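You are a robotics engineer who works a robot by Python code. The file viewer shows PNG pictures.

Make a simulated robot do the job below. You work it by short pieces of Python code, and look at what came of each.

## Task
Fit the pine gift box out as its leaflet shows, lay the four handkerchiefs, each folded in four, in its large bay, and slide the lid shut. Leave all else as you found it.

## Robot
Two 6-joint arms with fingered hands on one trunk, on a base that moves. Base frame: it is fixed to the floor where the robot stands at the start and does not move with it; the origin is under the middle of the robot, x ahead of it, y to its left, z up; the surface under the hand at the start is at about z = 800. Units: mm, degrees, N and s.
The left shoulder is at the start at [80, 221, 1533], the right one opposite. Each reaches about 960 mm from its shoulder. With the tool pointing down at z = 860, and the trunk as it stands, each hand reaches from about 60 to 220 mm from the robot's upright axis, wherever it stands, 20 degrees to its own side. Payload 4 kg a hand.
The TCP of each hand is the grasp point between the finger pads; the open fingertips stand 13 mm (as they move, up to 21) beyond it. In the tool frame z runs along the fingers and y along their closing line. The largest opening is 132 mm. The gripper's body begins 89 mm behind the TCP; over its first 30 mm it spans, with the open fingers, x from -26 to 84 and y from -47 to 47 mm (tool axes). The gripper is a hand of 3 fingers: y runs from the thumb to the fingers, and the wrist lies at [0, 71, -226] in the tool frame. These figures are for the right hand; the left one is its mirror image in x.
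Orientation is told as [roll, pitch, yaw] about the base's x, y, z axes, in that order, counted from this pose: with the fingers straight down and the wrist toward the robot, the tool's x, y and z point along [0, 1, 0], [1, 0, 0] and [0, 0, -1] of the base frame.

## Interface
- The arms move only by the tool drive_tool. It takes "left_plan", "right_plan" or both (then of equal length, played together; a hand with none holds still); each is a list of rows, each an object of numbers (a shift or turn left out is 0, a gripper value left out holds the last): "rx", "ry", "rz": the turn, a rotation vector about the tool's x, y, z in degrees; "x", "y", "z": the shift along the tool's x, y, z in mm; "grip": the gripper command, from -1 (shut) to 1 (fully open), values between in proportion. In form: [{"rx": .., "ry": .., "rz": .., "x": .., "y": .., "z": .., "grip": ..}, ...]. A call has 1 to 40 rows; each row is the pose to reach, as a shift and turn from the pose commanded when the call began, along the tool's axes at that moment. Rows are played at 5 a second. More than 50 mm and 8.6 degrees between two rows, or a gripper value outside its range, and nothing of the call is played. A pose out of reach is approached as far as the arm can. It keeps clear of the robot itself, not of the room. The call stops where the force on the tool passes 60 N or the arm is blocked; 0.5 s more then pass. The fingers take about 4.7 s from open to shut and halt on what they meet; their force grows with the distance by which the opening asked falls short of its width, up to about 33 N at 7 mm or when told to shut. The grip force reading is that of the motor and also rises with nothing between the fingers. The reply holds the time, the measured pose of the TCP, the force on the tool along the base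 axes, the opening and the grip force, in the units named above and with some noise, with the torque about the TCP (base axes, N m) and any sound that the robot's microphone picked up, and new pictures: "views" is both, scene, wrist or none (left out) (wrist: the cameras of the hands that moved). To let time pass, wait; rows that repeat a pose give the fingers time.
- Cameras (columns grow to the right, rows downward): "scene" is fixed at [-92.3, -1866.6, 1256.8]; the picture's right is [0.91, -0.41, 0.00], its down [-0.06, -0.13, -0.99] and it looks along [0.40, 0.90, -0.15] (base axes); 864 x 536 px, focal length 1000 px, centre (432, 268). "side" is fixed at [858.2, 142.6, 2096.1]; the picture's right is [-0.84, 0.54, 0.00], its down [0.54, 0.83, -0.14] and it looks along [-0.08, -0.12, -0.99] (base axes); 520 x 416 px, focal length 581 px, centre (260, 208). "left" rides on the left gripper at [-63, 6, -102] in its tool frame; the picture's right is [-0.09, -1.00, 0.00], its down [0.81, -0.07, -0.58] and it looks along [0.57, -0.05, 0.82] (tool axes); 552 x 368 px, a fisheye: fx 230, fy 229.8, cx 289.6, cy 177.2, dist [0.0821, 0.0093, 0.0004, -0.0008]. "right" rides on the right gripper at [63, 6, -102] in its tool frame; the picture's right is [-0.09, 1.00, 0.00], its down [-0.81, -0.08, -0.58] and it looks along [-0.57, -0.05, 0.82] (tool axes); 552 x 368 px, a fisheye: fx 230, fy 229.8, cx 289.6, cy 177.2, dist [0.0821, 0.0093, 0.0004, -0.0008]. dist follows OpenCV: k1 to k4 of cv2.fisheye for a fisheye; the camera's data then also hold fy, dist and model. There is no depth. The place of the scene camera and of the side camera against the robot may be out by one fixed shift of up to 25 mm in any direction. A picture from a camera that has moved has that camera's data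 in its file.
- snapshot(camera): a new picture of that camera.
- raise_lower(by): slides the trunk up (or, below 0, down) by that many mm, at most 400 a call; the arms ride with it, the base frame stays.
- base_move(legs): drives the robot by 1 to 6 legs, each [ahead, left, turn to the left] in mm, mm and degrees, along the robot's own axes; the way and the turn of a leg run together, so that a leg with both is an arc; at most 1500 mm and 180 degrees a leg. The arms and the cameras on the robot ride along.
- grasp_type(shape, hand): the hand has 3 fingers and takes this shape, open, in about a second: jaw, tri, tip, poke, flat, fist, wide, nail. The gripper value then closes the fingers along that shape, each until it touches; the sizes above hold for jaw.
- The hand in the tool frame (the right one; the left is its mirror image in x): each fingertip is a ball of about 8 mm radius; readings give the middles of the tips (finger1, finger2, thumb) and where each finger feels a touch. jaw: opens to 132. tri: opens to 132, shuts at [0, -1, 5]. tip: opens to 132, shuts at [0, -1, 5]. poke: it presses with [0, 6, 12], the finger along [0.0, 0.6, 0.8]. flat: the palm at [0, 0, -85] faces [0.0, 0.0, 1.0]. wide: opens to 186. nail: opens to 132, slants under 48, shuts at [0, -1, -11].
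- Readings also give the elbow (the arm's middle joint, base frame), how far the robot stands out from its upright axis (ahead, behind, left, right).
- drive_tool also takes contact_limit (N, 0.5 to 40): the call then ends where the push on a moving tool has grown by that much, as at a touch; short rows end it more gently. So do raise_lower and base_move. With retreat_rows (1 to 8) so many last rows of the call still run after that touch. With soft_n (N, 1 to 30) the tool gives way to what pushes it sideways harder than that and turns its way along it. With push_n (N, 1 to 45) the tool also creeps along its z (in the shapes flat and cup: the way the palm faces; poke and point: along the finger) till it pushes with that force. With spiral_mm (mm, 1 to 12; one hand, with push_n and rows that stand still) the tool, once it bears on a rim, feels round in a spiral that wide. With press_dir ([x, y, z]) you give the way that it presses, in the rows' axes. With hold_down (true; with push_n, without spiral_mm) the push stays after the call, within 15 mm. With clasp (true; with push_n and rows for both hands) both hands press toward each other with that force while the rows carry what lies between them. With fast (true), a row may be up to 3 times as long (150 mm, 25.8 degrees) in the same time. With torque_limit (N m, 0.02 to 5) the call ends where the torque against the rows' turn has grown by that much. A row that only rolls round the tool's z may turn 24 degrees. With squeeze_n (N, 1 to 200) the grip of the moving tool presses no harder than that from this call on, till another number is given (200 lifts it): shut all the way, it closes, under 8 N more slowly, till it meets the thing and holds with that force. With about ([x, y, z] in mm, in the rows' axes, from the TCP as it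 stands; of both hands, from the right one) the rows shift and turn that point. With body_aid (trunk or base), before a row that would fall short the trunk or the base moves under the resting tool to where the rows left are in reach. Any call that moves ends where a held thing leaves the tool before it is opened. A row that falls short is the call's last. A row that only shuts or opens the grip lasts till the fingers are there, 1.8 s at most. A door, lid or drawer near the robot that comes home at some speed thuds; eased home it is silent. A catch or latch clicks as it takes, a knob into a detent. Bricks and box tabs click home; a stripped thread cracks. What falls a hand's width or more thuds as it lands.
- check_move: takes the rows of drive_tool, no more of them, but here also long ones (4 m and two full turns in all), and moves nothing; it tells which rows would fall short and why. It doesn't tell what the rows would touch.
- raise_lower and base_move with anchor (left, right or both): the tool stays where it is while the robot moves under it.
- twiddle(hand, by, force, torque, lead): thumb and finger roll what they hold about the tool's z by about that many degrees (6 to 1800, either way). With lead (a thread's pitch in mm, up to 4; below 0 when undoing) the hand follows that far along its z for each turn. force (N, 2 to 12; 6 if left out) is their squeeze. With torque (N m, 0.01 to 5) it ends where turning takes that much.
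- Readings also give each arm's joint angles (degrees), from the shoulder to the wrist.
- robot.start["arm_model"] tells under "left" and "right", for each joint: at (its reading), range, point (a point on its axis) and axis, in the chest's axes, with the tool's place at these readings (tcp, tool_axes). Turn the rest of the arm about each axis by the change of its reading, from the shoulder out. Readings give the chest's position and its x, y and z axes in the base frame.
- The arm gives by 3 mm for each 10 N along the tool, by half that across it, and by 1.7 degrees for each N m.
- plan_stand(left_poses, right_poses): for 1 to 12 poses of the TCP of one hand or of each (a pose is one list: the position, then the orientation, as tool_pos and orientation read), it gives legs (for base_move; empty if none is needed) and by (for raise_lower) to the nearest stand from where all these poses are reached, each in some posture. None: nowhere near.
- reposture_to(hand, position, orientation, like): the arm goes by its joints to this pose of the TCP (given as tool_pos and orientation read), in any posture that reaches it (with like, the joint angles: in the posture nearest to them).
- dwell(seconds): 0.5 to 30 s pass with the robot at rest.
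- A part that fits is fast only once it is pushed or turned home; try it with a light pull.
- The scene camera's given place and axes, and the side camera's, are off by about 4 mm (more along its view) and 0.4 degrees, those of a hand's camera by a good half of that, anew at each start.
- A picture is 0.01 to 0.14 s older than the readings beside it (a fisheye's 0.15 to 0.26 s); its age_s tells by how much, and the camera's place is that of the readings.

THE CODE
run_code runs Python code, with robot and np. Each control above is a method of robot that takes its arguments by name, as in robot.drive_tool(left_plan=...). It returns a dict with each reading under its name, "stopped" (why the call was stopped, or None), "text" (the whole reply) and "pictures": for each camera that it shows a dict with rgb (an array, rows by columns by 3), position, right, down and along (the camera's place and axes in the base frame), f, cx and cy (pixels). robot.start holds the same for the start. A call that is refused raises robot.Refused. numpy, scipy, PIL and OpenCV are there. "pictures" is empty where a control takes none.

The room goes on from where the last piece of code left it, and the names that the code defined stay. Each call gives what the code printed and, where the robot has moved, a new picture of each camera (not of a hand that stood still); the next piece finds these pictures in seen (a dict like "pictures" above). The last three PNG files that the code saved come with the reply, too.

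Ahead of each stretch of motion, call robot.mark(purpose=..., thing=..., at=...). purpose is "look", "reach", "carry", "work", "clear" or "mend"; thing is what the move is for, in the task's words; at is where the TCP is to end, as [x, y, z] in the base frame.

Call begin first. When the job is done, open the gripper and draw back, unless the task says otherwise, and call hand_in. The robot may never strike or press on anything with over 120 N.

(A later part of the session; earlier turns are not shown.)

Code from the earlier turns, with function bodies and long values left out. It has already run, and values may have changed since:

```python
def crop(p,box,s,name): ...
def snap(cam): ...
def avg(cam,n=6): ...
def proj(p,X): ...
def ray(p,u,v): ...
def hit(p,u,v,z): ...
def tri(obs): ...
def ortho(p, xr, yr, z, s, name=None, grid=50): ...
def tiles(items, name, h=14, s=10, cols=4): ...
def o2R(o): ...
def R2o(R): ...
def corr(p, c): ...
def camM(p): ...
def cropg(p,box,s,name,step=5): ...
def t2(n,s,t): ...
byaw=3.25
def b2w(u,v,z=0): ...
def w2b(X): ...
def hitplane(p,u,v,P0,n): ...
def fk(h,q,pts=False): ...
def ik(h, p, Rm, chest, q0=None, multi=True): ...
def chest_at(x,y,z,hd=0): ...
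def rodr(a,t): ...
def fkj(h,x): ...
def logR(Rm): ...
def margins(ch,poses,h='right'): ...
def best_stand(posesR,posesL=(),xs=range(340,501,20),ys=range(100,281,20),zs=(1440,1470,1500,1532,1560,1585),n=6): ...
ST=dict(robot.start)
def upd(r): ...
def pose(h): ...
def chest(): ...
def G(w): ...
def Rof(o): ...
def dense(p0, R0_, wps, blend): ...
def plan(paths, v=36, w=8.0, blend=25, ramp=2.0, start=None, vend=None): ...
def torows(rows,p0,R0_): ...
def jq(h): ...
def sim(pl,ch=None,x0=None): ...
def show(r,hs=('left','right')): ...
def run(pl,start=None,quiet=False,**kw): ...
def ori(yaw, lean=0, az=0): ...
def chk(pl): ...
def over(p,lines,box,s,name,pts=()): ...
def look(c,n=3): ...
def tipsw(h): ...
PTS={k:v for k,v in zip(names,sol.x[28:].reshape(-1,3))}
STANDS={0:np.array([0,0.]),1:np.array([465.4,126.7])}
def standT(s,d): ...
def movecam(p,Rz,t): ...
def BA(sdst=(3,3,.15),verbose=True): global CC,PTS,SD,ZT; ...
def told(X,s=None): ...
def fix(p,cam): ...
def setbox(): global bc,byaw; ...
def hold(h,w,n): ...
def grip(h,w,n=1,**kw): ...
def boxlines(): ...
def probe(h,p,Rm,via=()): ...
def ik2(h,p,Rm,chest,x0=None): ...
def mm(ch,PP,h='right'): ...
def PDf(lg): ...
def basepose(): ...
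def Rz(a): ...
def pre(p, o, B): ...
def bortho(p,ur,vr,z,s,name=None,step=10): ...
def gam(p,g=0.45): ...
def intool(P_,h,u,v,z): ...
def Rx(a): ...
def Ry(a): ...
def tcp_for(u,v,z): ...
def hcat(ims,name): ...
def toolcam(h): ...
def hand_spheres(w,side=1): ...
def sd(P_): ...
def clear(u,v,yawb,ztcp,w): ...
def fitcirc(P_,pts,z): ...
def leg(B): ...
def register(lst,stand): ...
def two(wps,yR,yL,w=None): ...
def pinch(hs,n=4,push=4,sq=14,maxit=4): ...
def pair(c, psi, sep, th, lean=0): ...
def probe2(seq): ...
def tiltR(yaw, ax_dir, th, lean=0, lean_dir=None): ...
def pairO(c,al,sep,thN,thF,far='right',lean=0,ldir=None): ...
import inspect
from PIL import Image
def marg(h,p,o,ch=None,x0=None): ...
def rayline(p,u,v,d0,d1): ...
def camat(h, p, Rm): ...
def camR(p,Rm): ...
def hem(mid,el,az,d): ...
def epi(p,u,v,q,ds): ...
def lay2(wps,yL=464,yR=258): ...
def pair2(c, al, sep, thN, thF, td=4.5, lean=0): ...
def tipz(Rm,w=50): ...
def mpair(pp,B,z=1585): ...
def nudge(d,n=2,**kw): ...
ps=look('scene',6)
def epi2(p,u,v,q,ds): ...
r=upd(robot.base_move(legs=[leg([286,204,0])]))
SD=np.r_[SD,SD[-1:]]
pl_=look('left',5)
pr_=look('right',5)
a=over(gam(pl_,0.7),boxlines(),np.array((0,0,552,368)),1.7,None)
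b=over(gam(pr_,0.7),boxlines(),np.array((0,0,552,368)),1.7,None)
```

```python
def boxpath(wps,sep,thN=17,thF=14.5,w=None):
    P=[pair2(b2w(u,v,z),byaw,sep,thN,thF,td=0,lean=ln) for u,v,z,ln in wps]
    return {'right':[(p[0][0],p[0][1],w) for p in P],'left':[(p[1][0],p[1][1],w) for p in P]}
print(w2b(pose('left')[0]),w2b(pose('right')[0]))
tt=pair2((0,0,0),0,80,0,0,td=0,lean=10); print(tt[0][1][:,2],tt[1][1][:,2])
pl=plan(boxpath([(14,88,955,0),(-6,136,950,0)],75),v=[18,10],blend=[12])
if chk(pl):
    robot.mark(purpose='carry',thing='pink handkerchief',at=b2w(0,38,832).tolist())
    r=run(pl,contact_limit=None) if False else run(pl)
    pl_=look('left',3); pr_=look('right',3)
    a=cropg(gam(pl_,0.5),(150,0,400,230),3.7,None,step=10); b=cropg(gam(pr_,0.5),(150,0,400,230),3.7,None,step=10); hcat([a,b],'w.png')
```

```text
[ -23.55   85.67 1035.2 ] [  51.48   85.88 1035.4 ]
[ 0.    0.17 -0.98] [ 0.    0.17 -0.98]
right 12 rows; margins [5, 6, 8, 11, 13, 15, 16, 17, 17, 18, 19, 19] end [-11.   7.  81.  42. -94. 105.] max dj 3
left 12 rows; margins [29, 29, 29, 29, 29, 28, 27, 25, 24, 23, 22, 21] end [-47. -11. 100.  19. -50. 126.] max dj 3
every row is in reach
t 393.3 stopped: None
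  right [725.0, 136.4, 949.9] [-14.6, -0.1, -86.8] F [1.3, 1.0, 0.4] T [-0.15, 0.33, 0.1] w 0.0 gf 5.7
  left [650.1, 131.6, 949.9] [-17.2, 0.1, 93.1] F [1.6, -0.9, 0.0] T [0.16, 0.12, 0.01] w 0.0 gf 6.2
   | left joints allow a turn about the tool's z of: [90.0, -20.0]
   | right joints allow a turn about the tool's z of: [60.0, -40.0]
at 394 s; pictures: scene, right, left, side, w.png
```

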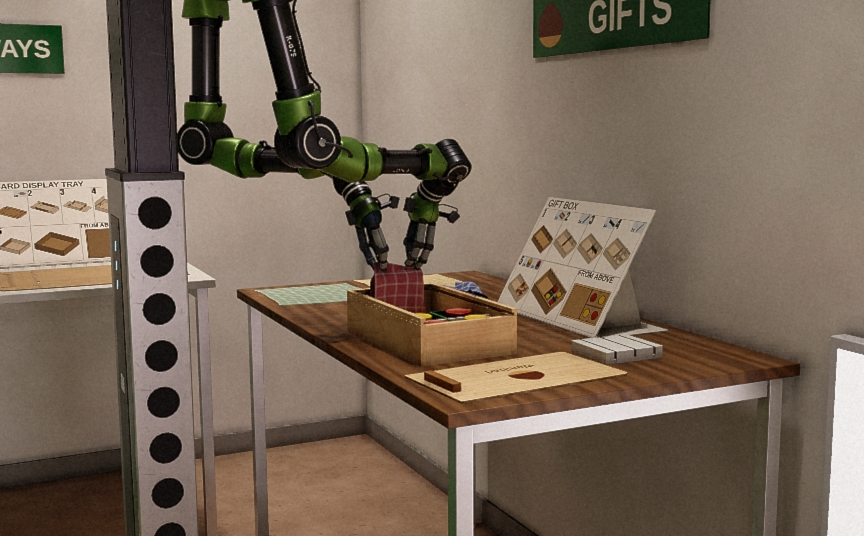

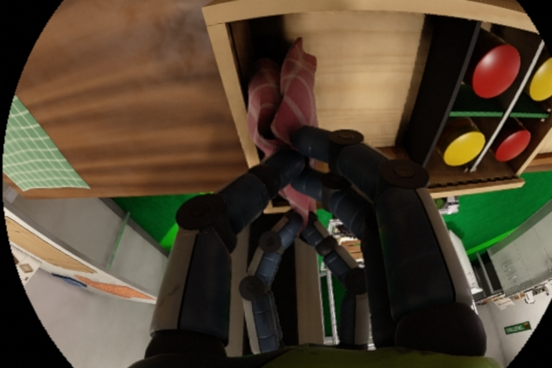

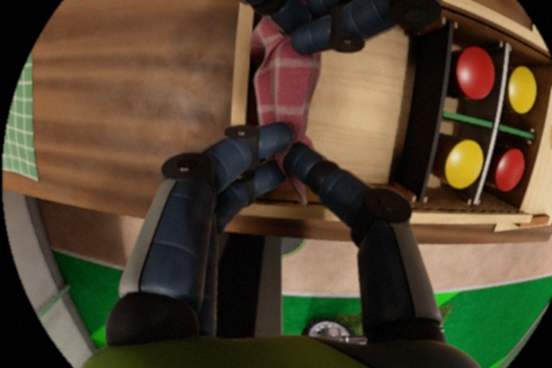

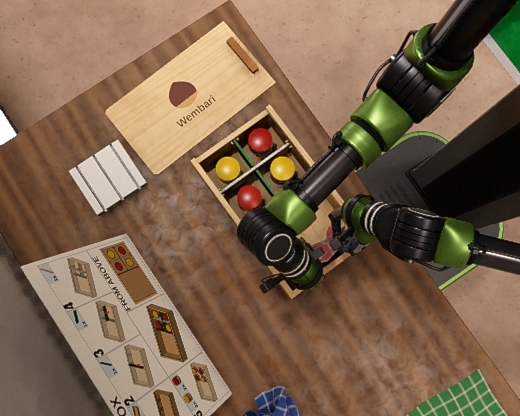

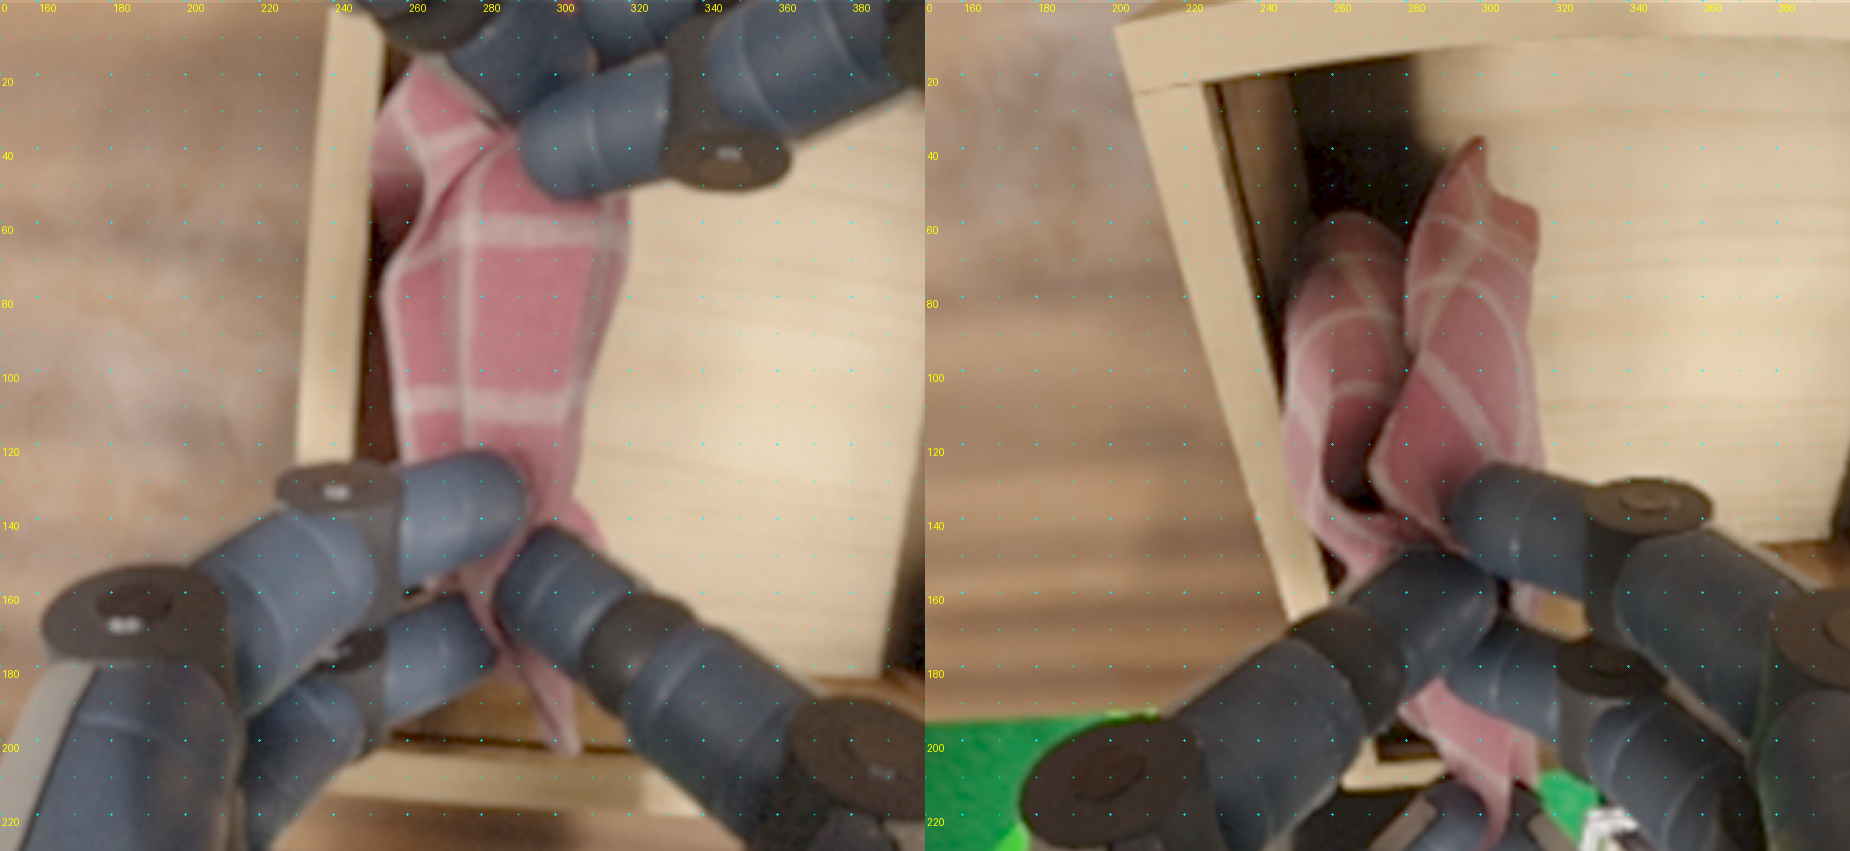

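```python
pl=plan(boxpath([(-6,148,926,0),(-4,138,908,0),(-2,100,875,0),(0,66,852,0),(0,46,844,0)],75),v=[8,8,12,12,8],blend=[6,8,12,8])
if chk(pl):
    r=run(pl,contact_limit=8)
    pl_=look('left',3); pr_=look('right',3)
    Image.fromarray(np.hstack([gam(pl_,0.55)['rgb'],gam(pr_,0.55)['rgb']]).astype('uint8')).resize((1822,607),Image.LANCZOS).save('w.png')
    print(w2b(pose('left')[0]),w2b(pose('right')[0]))
```

```text
right 19 rows; margins [19, 20, 21, 23, 24, 24, 25, 25, 25, 26, 26, 26, 27, 27, 27, 27, 27, 27, 27] end [  1.  14.  53.  39. -86.  82.] max dj 2
left 19 rows; margins [21, 21, 21, 21, 21, 22, 23, 24, 25, 27, 28, 30, 31, 33, 35, 36, 37, 38, 39] end [-55.   7.  62.  19. -28. 128.] max dj 3
every row is in reach
t 400.8 stopped: None
  right [736.0, 44.8, 844.5] [-14.6, 0.0, -86.8] F [0.5, 1.5, 0.8] T [-0.23, 0.3, 0.13] w 0.0 gf 6.5
  left [660.8, 41.5, 844.1] [-16.7, -0.2, 93.1] F [1.9, -0.6, 0.1] T [0.1, 0.1, -0.01] w 0.0 gf 6.3
   | left joints allow a turn about the tool's z of: [80.0, -10.0]
   | right joints allow a turn about the tool's z of: [80.0, -60.0]
[-37.77  46.31 844.1 ] [ 37.5  45.4 844.5]
at 401 s; pictures: scene, right, left, side, w.png
```

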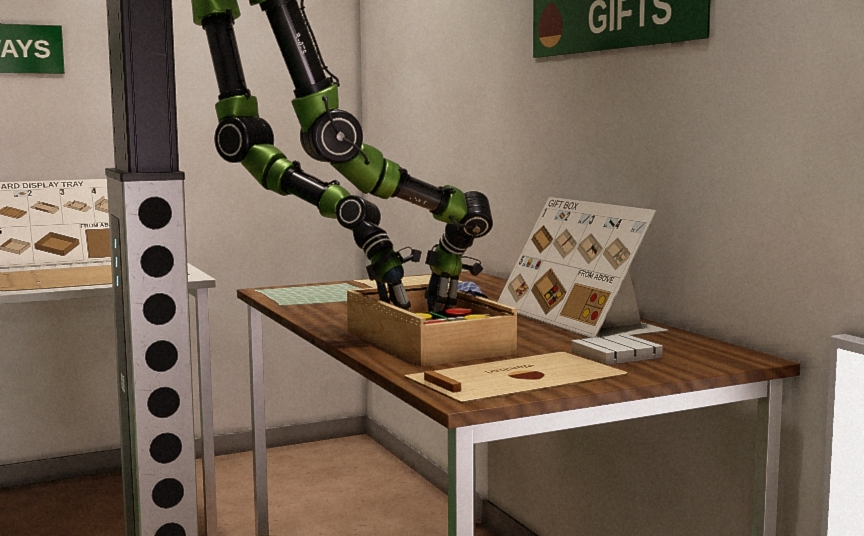

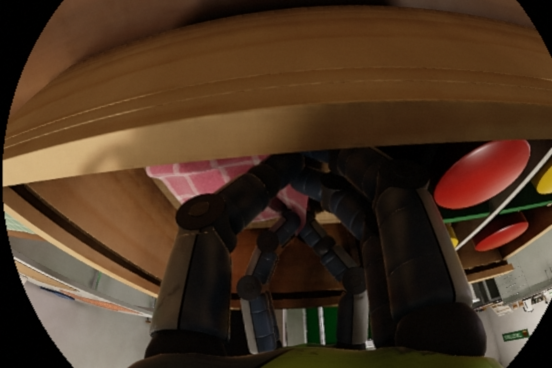

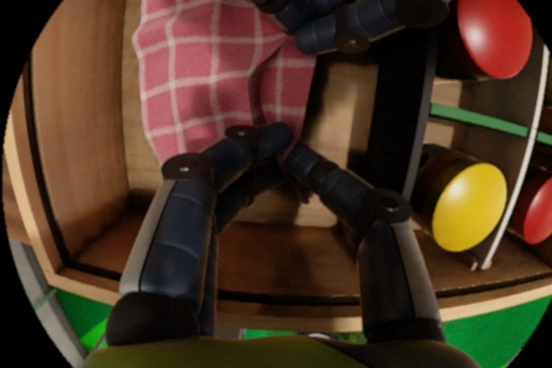

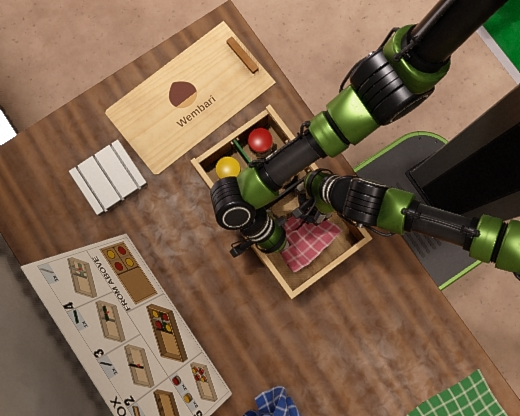

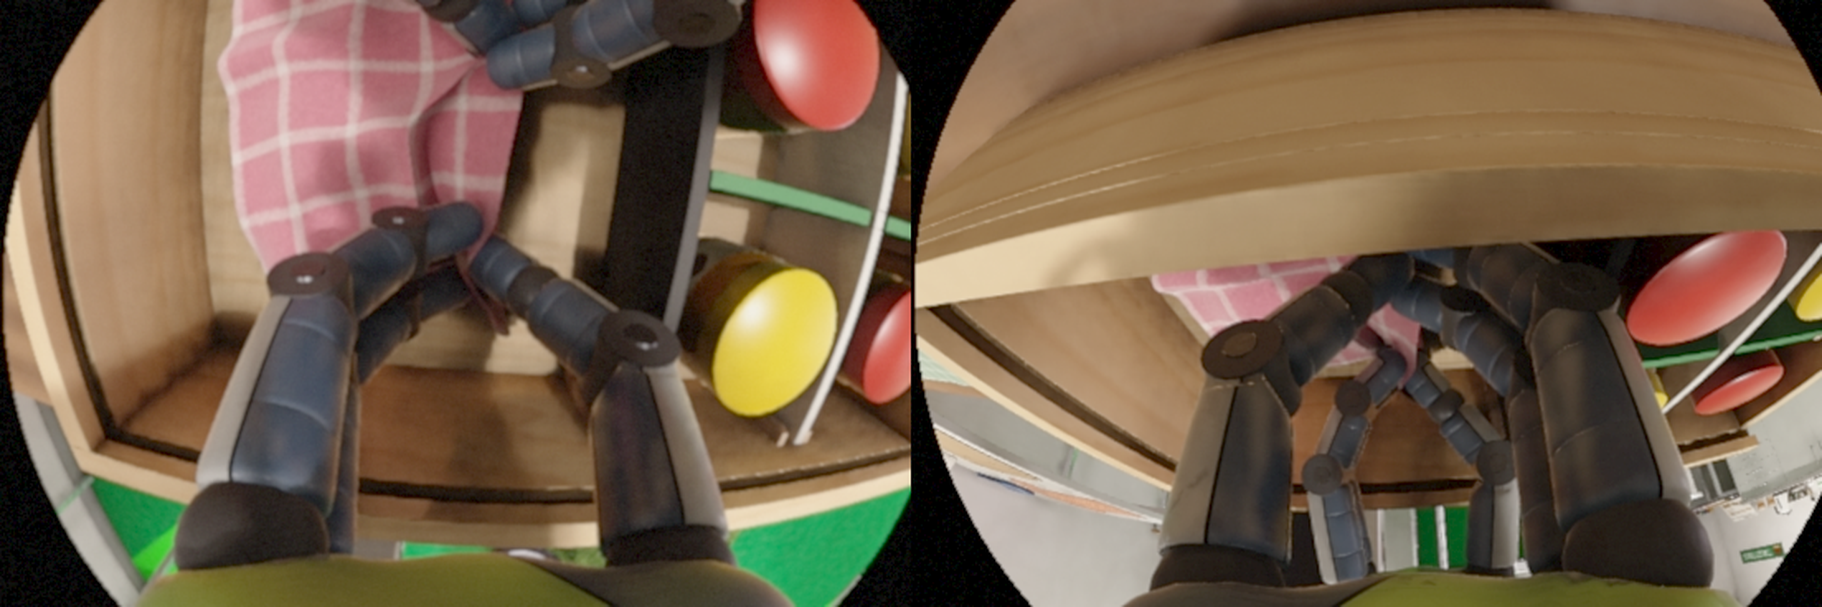

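```python
robot.mark(purpose='clear',thing='pink handkerchief',at=b2w(0,45,940).tolist())
r=upd(robot.drive_tool(left_plan=[{'grip':G(18)}],right_plan=[{'grip':G(18)}])); show(r,['left','right'])
pl=plan(boxpath([(0,43,870,0),(0,45,945,0)],77,w=22),v=[8,22],blend=[5])
r=run(pl)
pl_=look('left',4); pr_=look('right',4); pd=look('side',4)
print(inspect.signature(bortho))
a=ortho(gam(pl_,0.55),(590,810),(-30,190),815,4,None,grid=20); b=ortho(gam(pr_,0.55),(590,810),(-30,190),815,4,None,grid=20); hcat([a,b],'w.png')
```

```text
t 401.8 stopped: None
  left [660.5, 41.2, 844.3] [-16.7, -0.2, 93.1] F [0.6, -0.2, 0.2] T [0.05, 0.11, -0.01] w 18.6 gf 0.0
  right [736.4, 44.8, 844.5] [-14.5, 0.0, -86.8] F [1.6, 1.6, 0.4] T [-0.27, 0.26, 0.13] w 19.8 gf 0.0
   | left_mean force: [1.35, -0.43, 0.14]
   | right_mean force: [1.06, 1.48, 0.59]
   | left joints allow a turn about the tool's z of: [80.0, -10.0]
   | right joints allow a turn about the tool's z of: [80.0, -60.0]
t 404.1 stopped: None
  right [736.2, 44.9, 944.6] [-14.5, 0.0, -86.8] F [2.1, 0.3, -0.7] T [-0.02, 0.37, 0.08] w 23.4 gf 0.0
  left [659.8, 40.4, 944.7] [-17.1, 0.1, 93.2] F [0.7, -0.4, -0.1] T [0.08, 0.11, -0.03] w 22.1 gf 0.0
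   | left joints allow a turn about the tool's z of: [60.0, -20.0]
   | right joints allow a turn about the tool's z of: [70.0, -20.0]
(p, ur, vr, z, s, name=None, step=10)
at 404 s; pictures: scene, right, left, side, w.png
```

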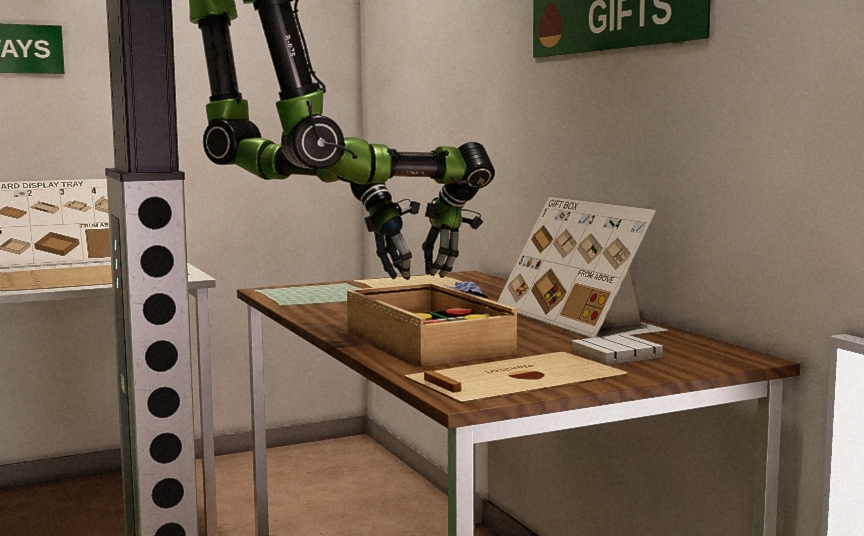

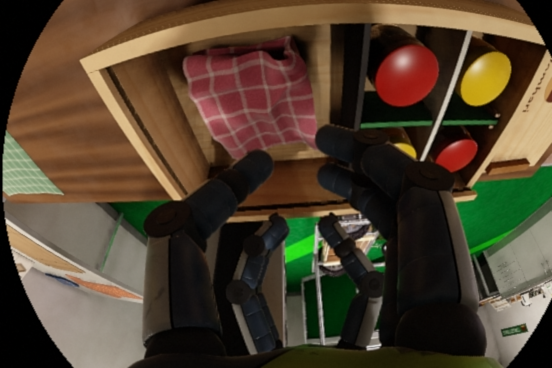

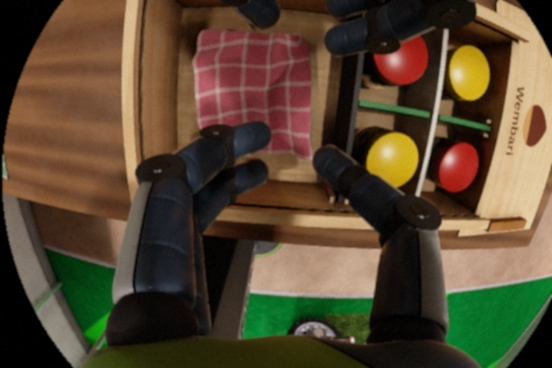

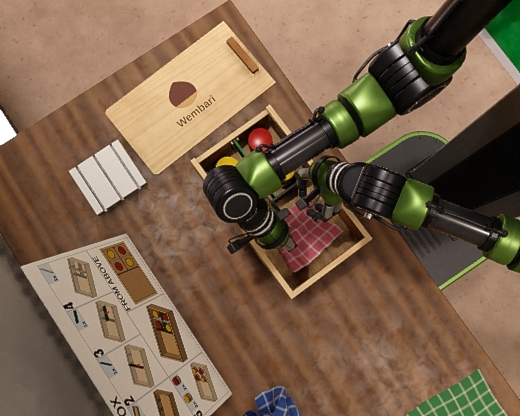

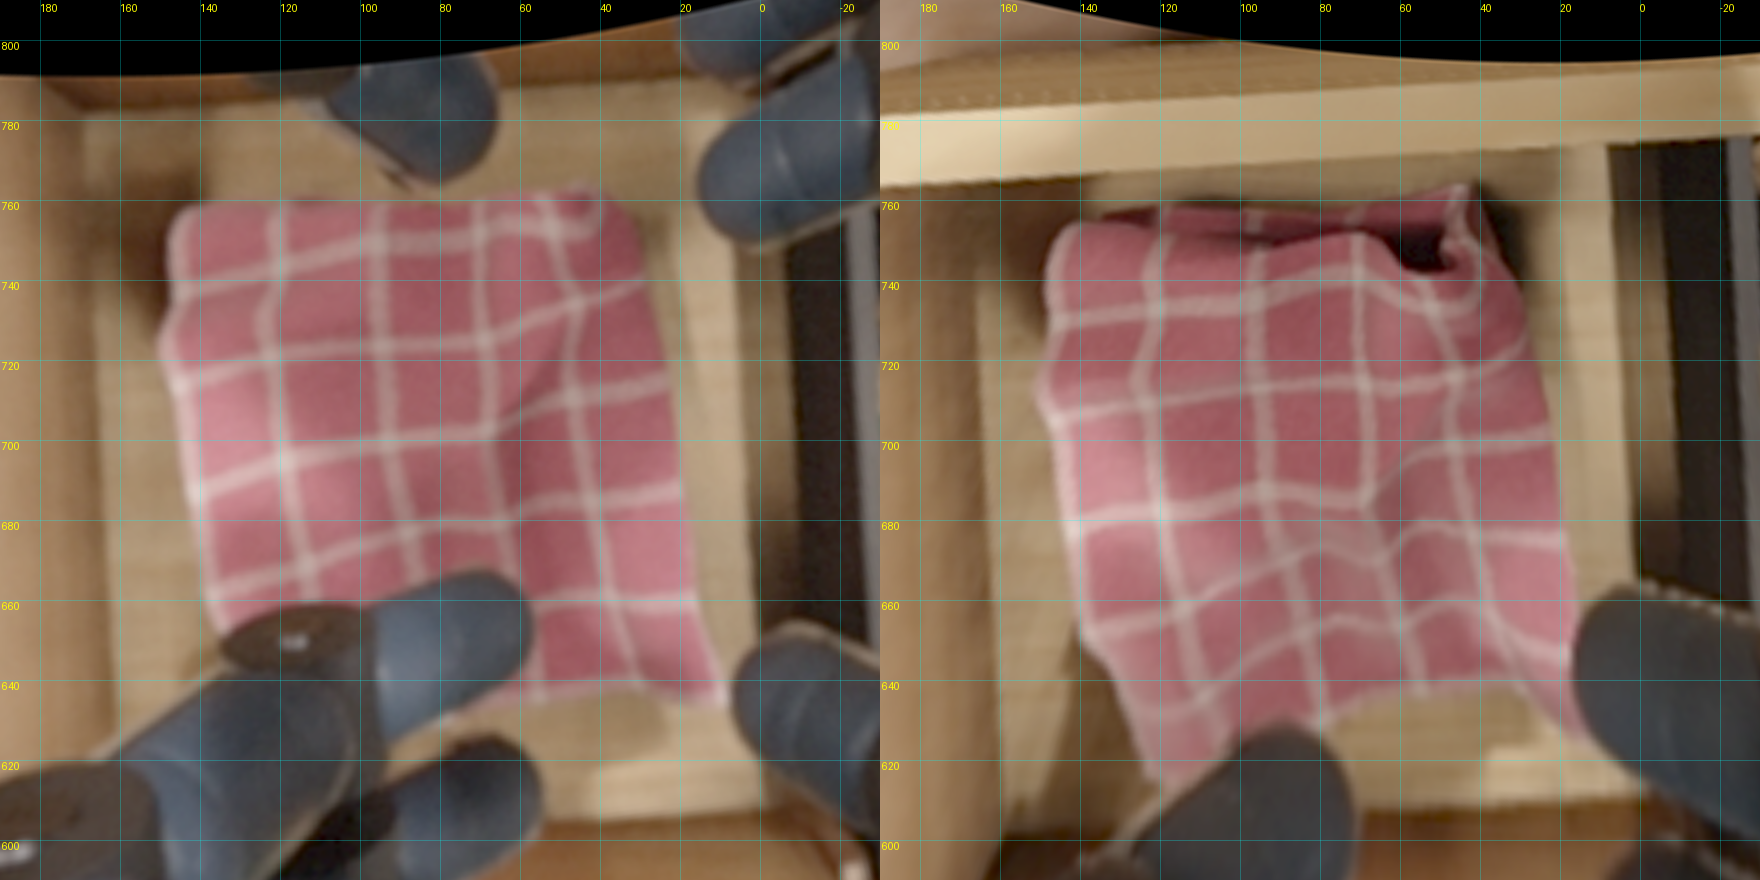

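```python
def tri2(p,q,z,a,b):
    ua=proj(p,np.array([a[0],a[1],z])); ub=proj(q,np.array([b[0],b[1],z])); X,e=tri([(p,*ua),(q,*ub)]); return X.round(1),np.round(np.abs(e).max(),1)
for a,b in [((702,67),(685,68)),((724,95),(713.5,95)),((750,95),(738,95)),((752,70),(741.5,70)),((696,117),(682,119)),((722,122),(710,123)),((710,46),(698,47)),((685,42),(677,42)),((679,65),(670,64)),((688,139),(678,141)),((668,113),(657,116))]:
    print(a,tri2(pl_,pr_,815,a,b))
```

```text
(702, 67) (array([700.7,  65.3, 839. ]), np.float64(0.2))
(724, 95) (array([721.7,  91.6, 830.8]), np.float64(0.3))
(750, 95) (array([745.4,  91.1, 833.3]), np.float64(0.4))
(752, 70) (array([747.8,  68.3, 831.3]), np.float64(0.2))
(696, 117) (array([695.4, 111.7, 835.1]), np.float64(0.4))
(722, 122) (array([719.5, 116.5, 832.9]), np.float64(0.0))
(710, 46) (array([708.4,  46.5, 832.7]), np.float64(0.4))
(685, 42) (array([685.2,  42.3, 826.8]), np.float64(0.0))
(679, 65) (array([679.5,  63.5, 828.1]), np.float64(0.6))
(688, 139) (array([688.1, 134. , 829.6]), np.float64(0.4))
(668, 113) (array([669.3, 109.8, 830.6]), np.float64(1.0))
at 404 s; pictures: none, as the robot has not moved
```

```python
robot.mark(purpose='reach',thing='green handkerchief',at=[664,555,816])
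r=upd(robot.base_move(legs=[leg([284,500,0])])); print(basepose(), r['stopped'])
STANDS[5]=basepose()[:2]; SD=np.r_[SD,SD[-1:]]; CUR=5
pl=plan({'left':[((645,560,935),ori(55,14,0),50),((660,730,905),ori(12,12,0),50),((664,760,868),ori(0,6,0),50)],
         'right':[((735,400,940),ori(-65,0,0),50),((690,520,905),ori(-18,10,20),50),((664,556,868),ori(0,6,0),50)]},v=[34,30,16],w=8,blend=[40,25])
if chk(pl):
    r=run(pl)
    pl_=look('left',4); pr_=look('right',4)
    a=ortho(gam(pl_,0.7),(510,820),(500,820),801.5,2.9,None,grid=20); b=ortho(gam(pr_,0.7),(510,820),(500,820),801.5,2.9,None,grid=20); hcat([a,b],'w.png')
```

```text
[283.6 497.7  -0.1] None
left 19 rows; margins [32, 30, 27, 24, 22, 20, 18, 17, 17, 14, 9, 5, 2, 1, 1, 1, 1, 1, 2] end [   8.   -2.   80.   -4. -111.   -8.] max dj 11
right 19 rows; margins [12, 12, 12, 12, 13, 13, 14, 14, 14, 13, 13, 12, 12, 13, 12, 12, 12, 12, 12] end [ -39.   14.   59.   21. -101.   38.] max dj 5
every row is in reach
t 411.3 stopped: None
  left [664.0, 763.2, 866.9] [-0.6, -6.0, 0.2] F [0.2, 0.0, -0.1] T [-0.01, 0.03, 0.0] w 49.3 gf 0.1
  right [664.1, 558.9, 867.2] [-0.4, -6.1, 0.1] F [-0.8, -0.3, -0.2] T [0.03, -0.15, -0.01] w 50.2 gf 0.1
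   | left joints allow a turn about the tool's z of: [160.0, -180.0]
   | right joints allow a turn about the tool's z of: [130.0, -220.0]
at 411 s; pictures: scene, right, left, side, w.png
```

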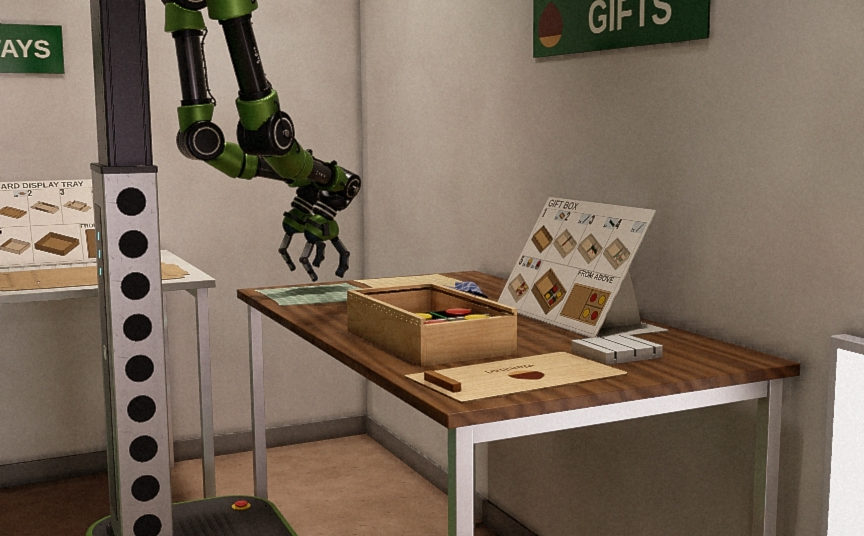

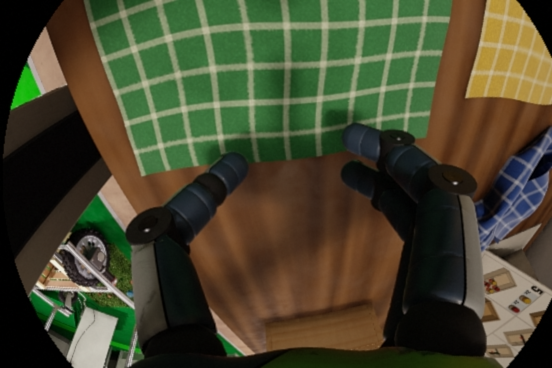

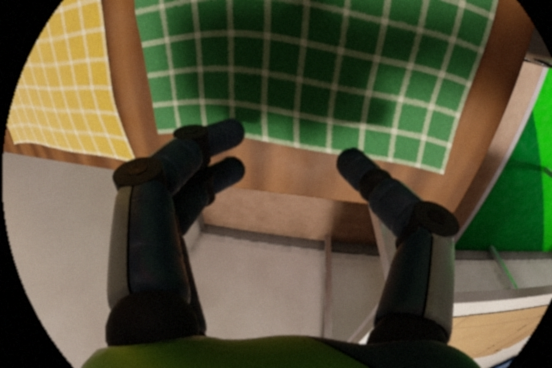

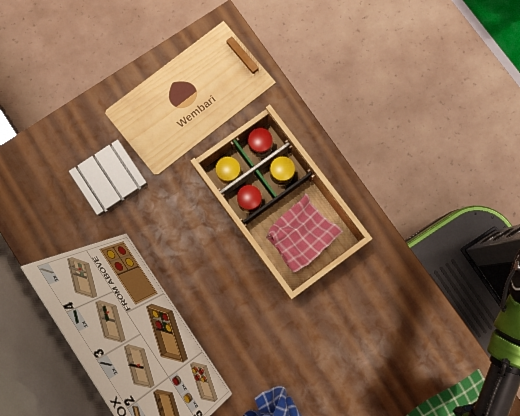

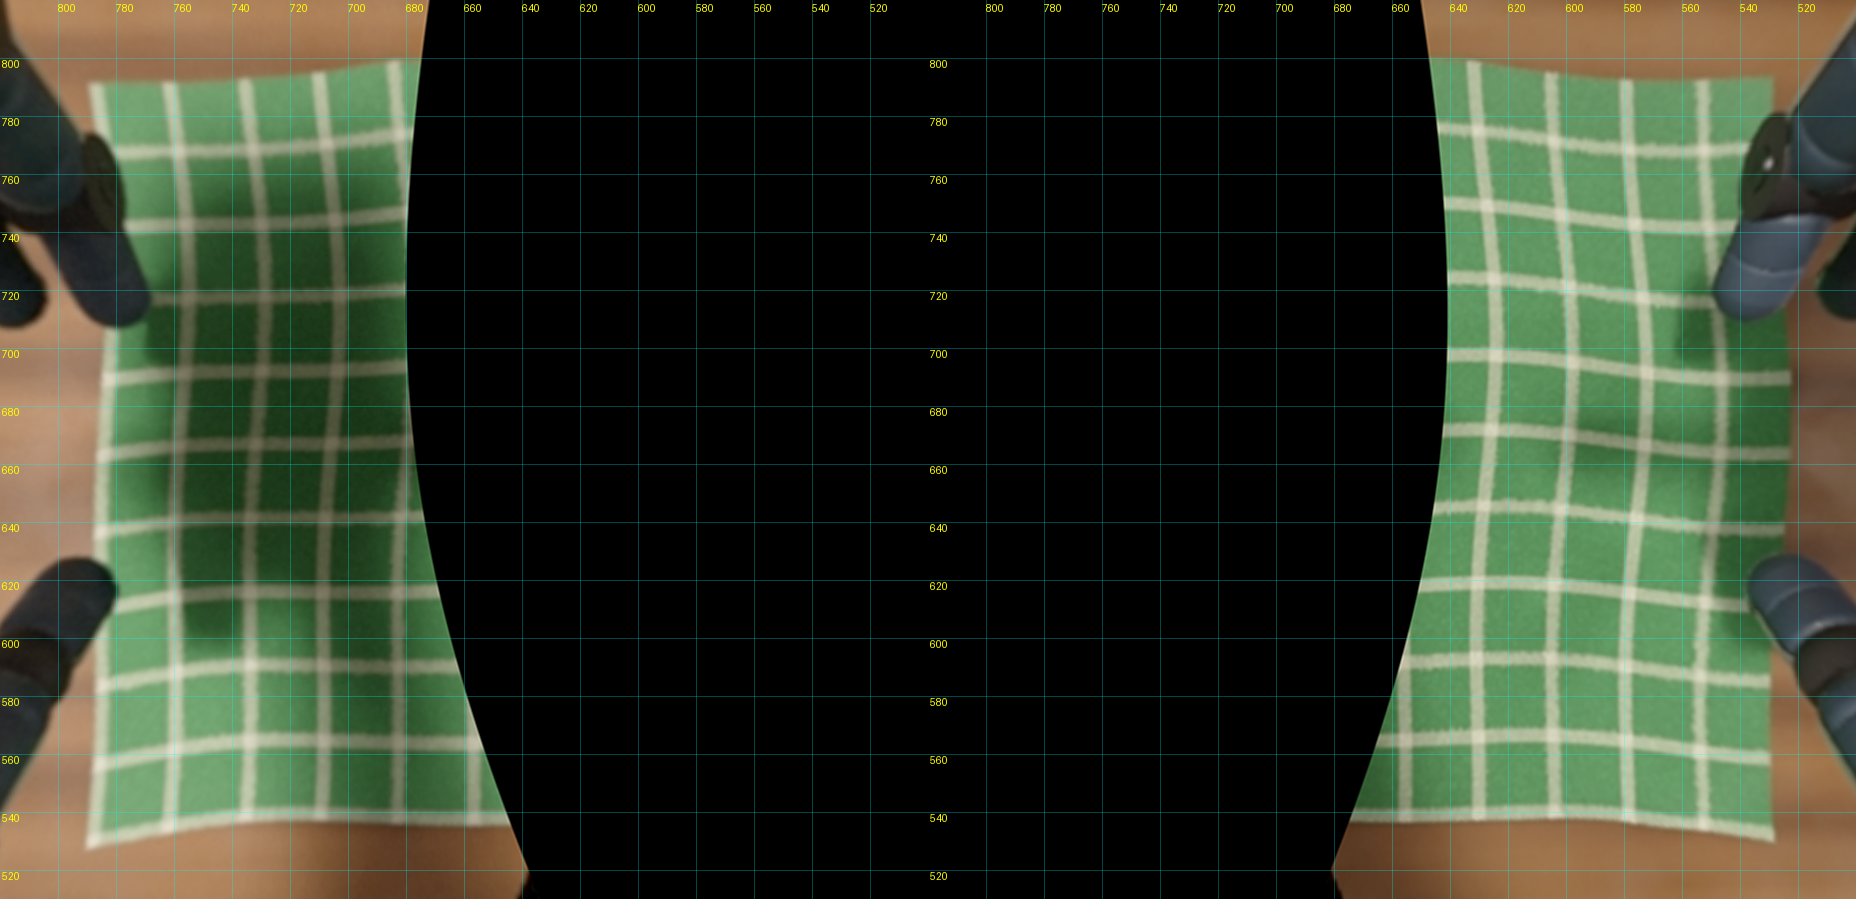

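```python
pl=plan({'left':[((662,759,819),ori(0,1,0),50)],'right':[((663,552,819),ori(0,1,0),50)]},v=14)
r=run(pl)
robot.mark(purpose='work',thing='green handkerchief',at=[790,297,940])
r=pinch(['left','right'],n=6)
print(ST['left_fingertips'],ST['right_fingertips'])
pL,_=pose('left'); pR,_=pose('right'); sep=pL[1]-pR[1]-1.0
def twoy(wps,sep,w=None):
    return {'right':[((x,y-sep/2,z),ori(0,ln,0),w) for x,y,z,ln in wps],'left':[((x,y+sep/2,z),ori(0,ln,0),w) for x,y,z,ln in wps]}
ym=(pL[1]+pR[1])/2
pl=plan(twoy([(662.5,ym,850,4),(672,ym,905,19),(690,ym-15,950,28),(788,400,944,28)],sep),v=[10,18,20,24],w=5,blend=[8,15,20])
if min(ST['left_finger_force'],ST['right_finger_force'])>8 and chk(pl):
    r=run(pl)
    ps=look('scene',5); pl_=look('left',3); pr_=look('right',3)
    cropg(gam(ps,0.6),(330,200,450,310),8,'s.png',step=10)
    Image.fromarray(np.hstack([gam(pl_,0.7)['rgb'],gam(pr_,0.7)['rgb']]).astype('uint8')).resize((1656,552),Image.LANCZOS).save('w.png')
```

```text
t 413.1 stopped: None
  left [662.0, 759.1, 819.1] [0.3, -1.2, 0.1] F [0.1, 0.2, 0.4] T [-0.04, 0.0, 0.01] w 49.3 gf 0.2
  right [662.7, 551.9, 818.8] [0.2, -1.1, 0.0] F [0.2, -0.3, -0.3] T [0.02, 0.02, -0.01] w 50.2 gf 0.0
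   | left joints allow a turn about the tool's z of: [160.0, -170.0]
   | right joints allow a turn about the tool's z of: [130.0, -210.0]
t 414.6 stopped: None
  left [662.1, 759.1, 815.0] [0.3, -1.0, 0.1] F [0.0, 0.3, 4.6] T [-0.03, 0.16, 0.0] w 49.3 gf 0.0
  right [663.3, 552.4, 814.6] [0.2, -0.9, 0.0] F [0.0, -0.6, 5.5] T [-0.08, 0.15, 0.06] w 50.2 gf 0.1
   | left_mean force: [0.17, 0.29, 1.6]
   | right_mean force: [-0.13, -0.03, 1.41]
   | left joints allow a turn about the tool's z of: [160.0, -170.0]
   | right joints allow a turn about the tool's z of: [130.0, -210.0]
t 417.7 stopped: None
  left [662.3, 758.5, 816.1] [0.2, -1.2, 0.2] F [0.5, -1.1, 2.7] T [-0.07, 0.05, 0.01] w 0.0 gf 13.9
  right [663.7, 553.1, 815.1] [0.2, -1.2, 0.0] F [-0.2, 1.4, 3.3] T [-0.02, -0.12, 0.0] w 0.0 gf 14.3
   | left_mean force: [0.35, -0.79, 3.93]
   | right_mean force: [-0.58, 1.1, 3.19]
   | left joints allow a turn about the tool's z of: [160.0, -170.0]
   | right joints allow a turn about the tool's z of: [130.0, -210.0]
[[-12.1, 1.2, 5.4], [12.3, -0.3, 4.8], [0.2, -4.0, 3.4]] [[12.0, 1.5, 4.7], [-11.7, 2.7, 6.6], [0.5, -7.0, 4.8]]
right 22 rows; margins [23, 20, 18, 15, 14, 13, 13, 13, 13, 13, 12, 12, 11, 11, 11, 10, 10, 10, 10, 10, 10, 10] end [  -3.    0.   90.    1. -103.    3.] max dj 9
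left 22 rows; margins [7, 6, 5, 4, 3, 4, 6, 8, 8, 10, 10, 10, 10, 10, 10, 10, 11, 11, 12, 13, 13, 14] end [-30.   9.  80.   6. -99.  30.] max dj 7
every row is in reach
t 423.6 stopped: None
  right [787.3, 297.1, 943.0] [-0.2, -27.5, 0.1] F [-3.0, -3.1, -1.3] T [0.39, -0.53, 0.1] w 0.0 gf 14.0
  left [787.2, 502.1, 941.7] [0.1, -27.6, -0.2] F [1.0, -1.0, 0.1] T [0.18, 0.16, 0.03] w 0.0 gf 2.8
   | left joints allow a turn about the tool's z of: [200.0, -130.0]
   | right joints allow a turn about the tool's z of: [160.0, -170.0]
at 427 s; pictures: scene, right, left, side, s.png, w.png
```

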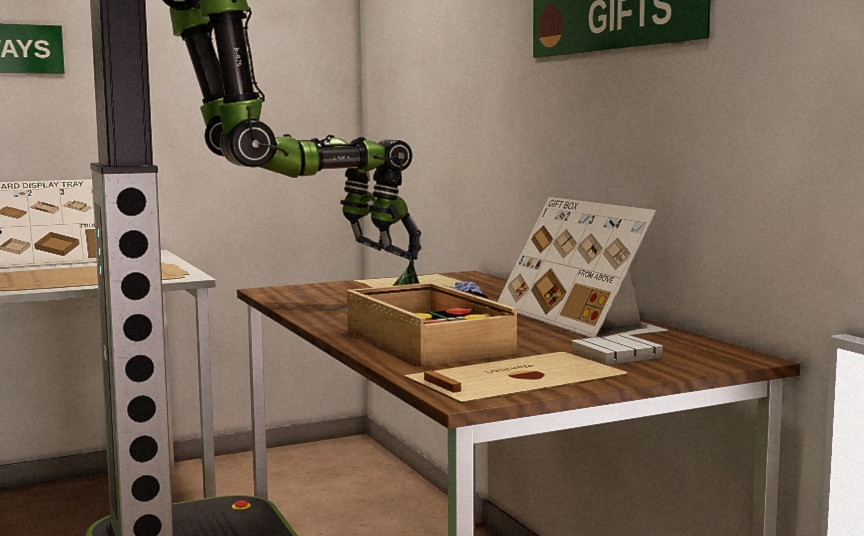

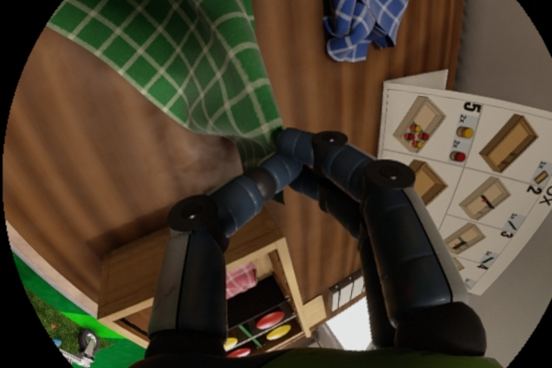

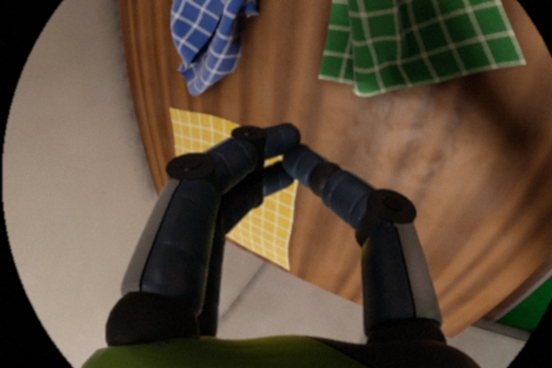

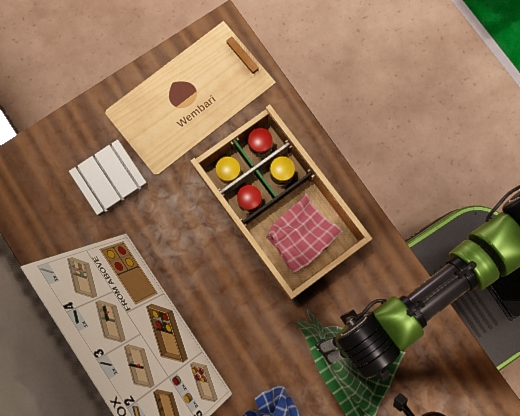

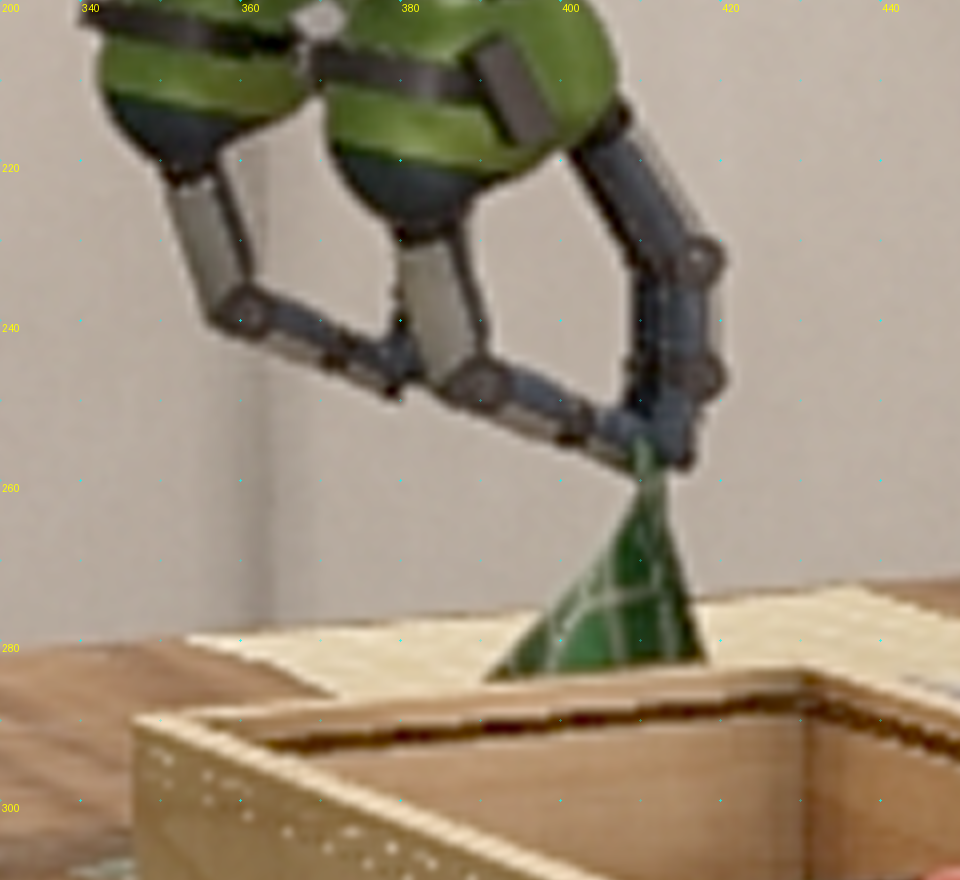

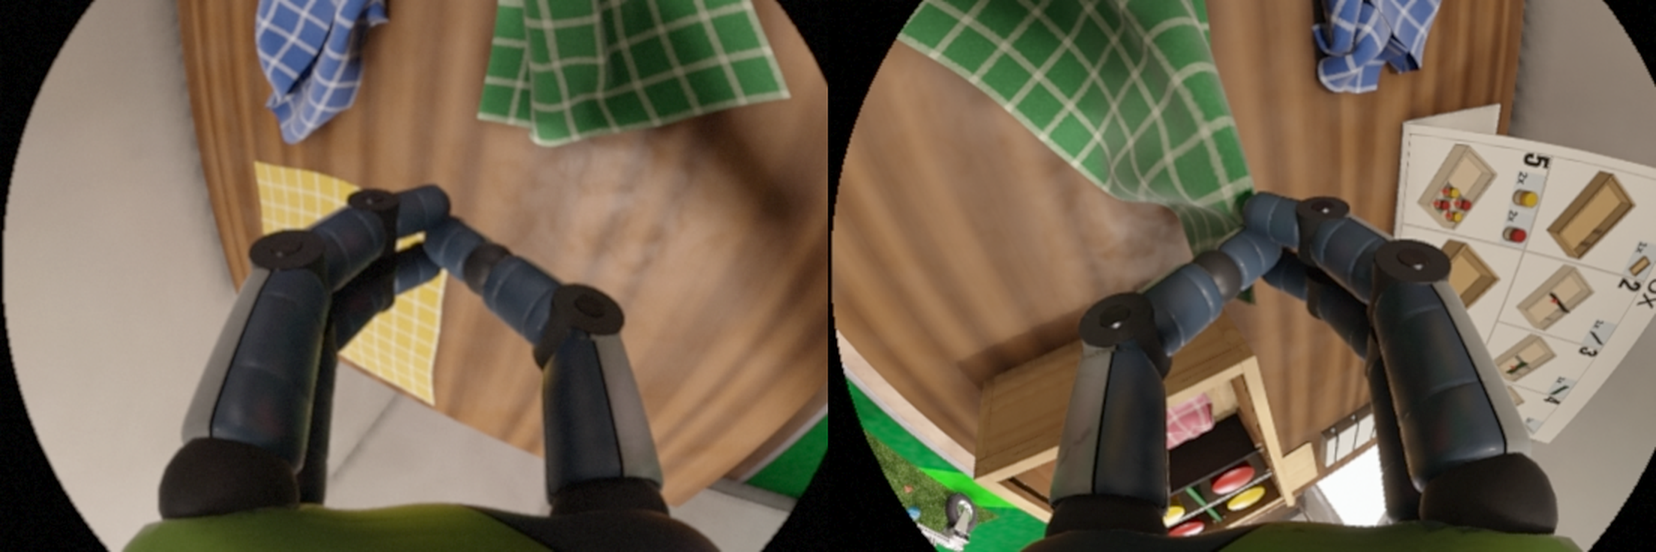

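```python
pl_=look('left',6); pr_=look('right',6); pd=look('side',8)
a=ortho(gam(pl_,0.55),(600,900),(240,560),802,2.9,None,grid=20); b=ortho(gam(pd,0.55),(600,900),(240,560),802,2.9,None,grid=20); hcat([a,b],'w.png')
cropg(gam(pl_,0.5),(300,0,552,120),6,'l.png',step=10)
print(ST['left_fingertips'],ST['right_fingertips'])
```

```text
[[-12.6, 4.0, 5.7], [12.0, 3.6, 5.4], [0.2, -4.0, 3.4]] [[12.4, -1.3, 3.7], [-11.7, 2.7, 6.6], [0.0, -5.0, 4.1]]
at 436 s; pictures: w.png, l.png
```

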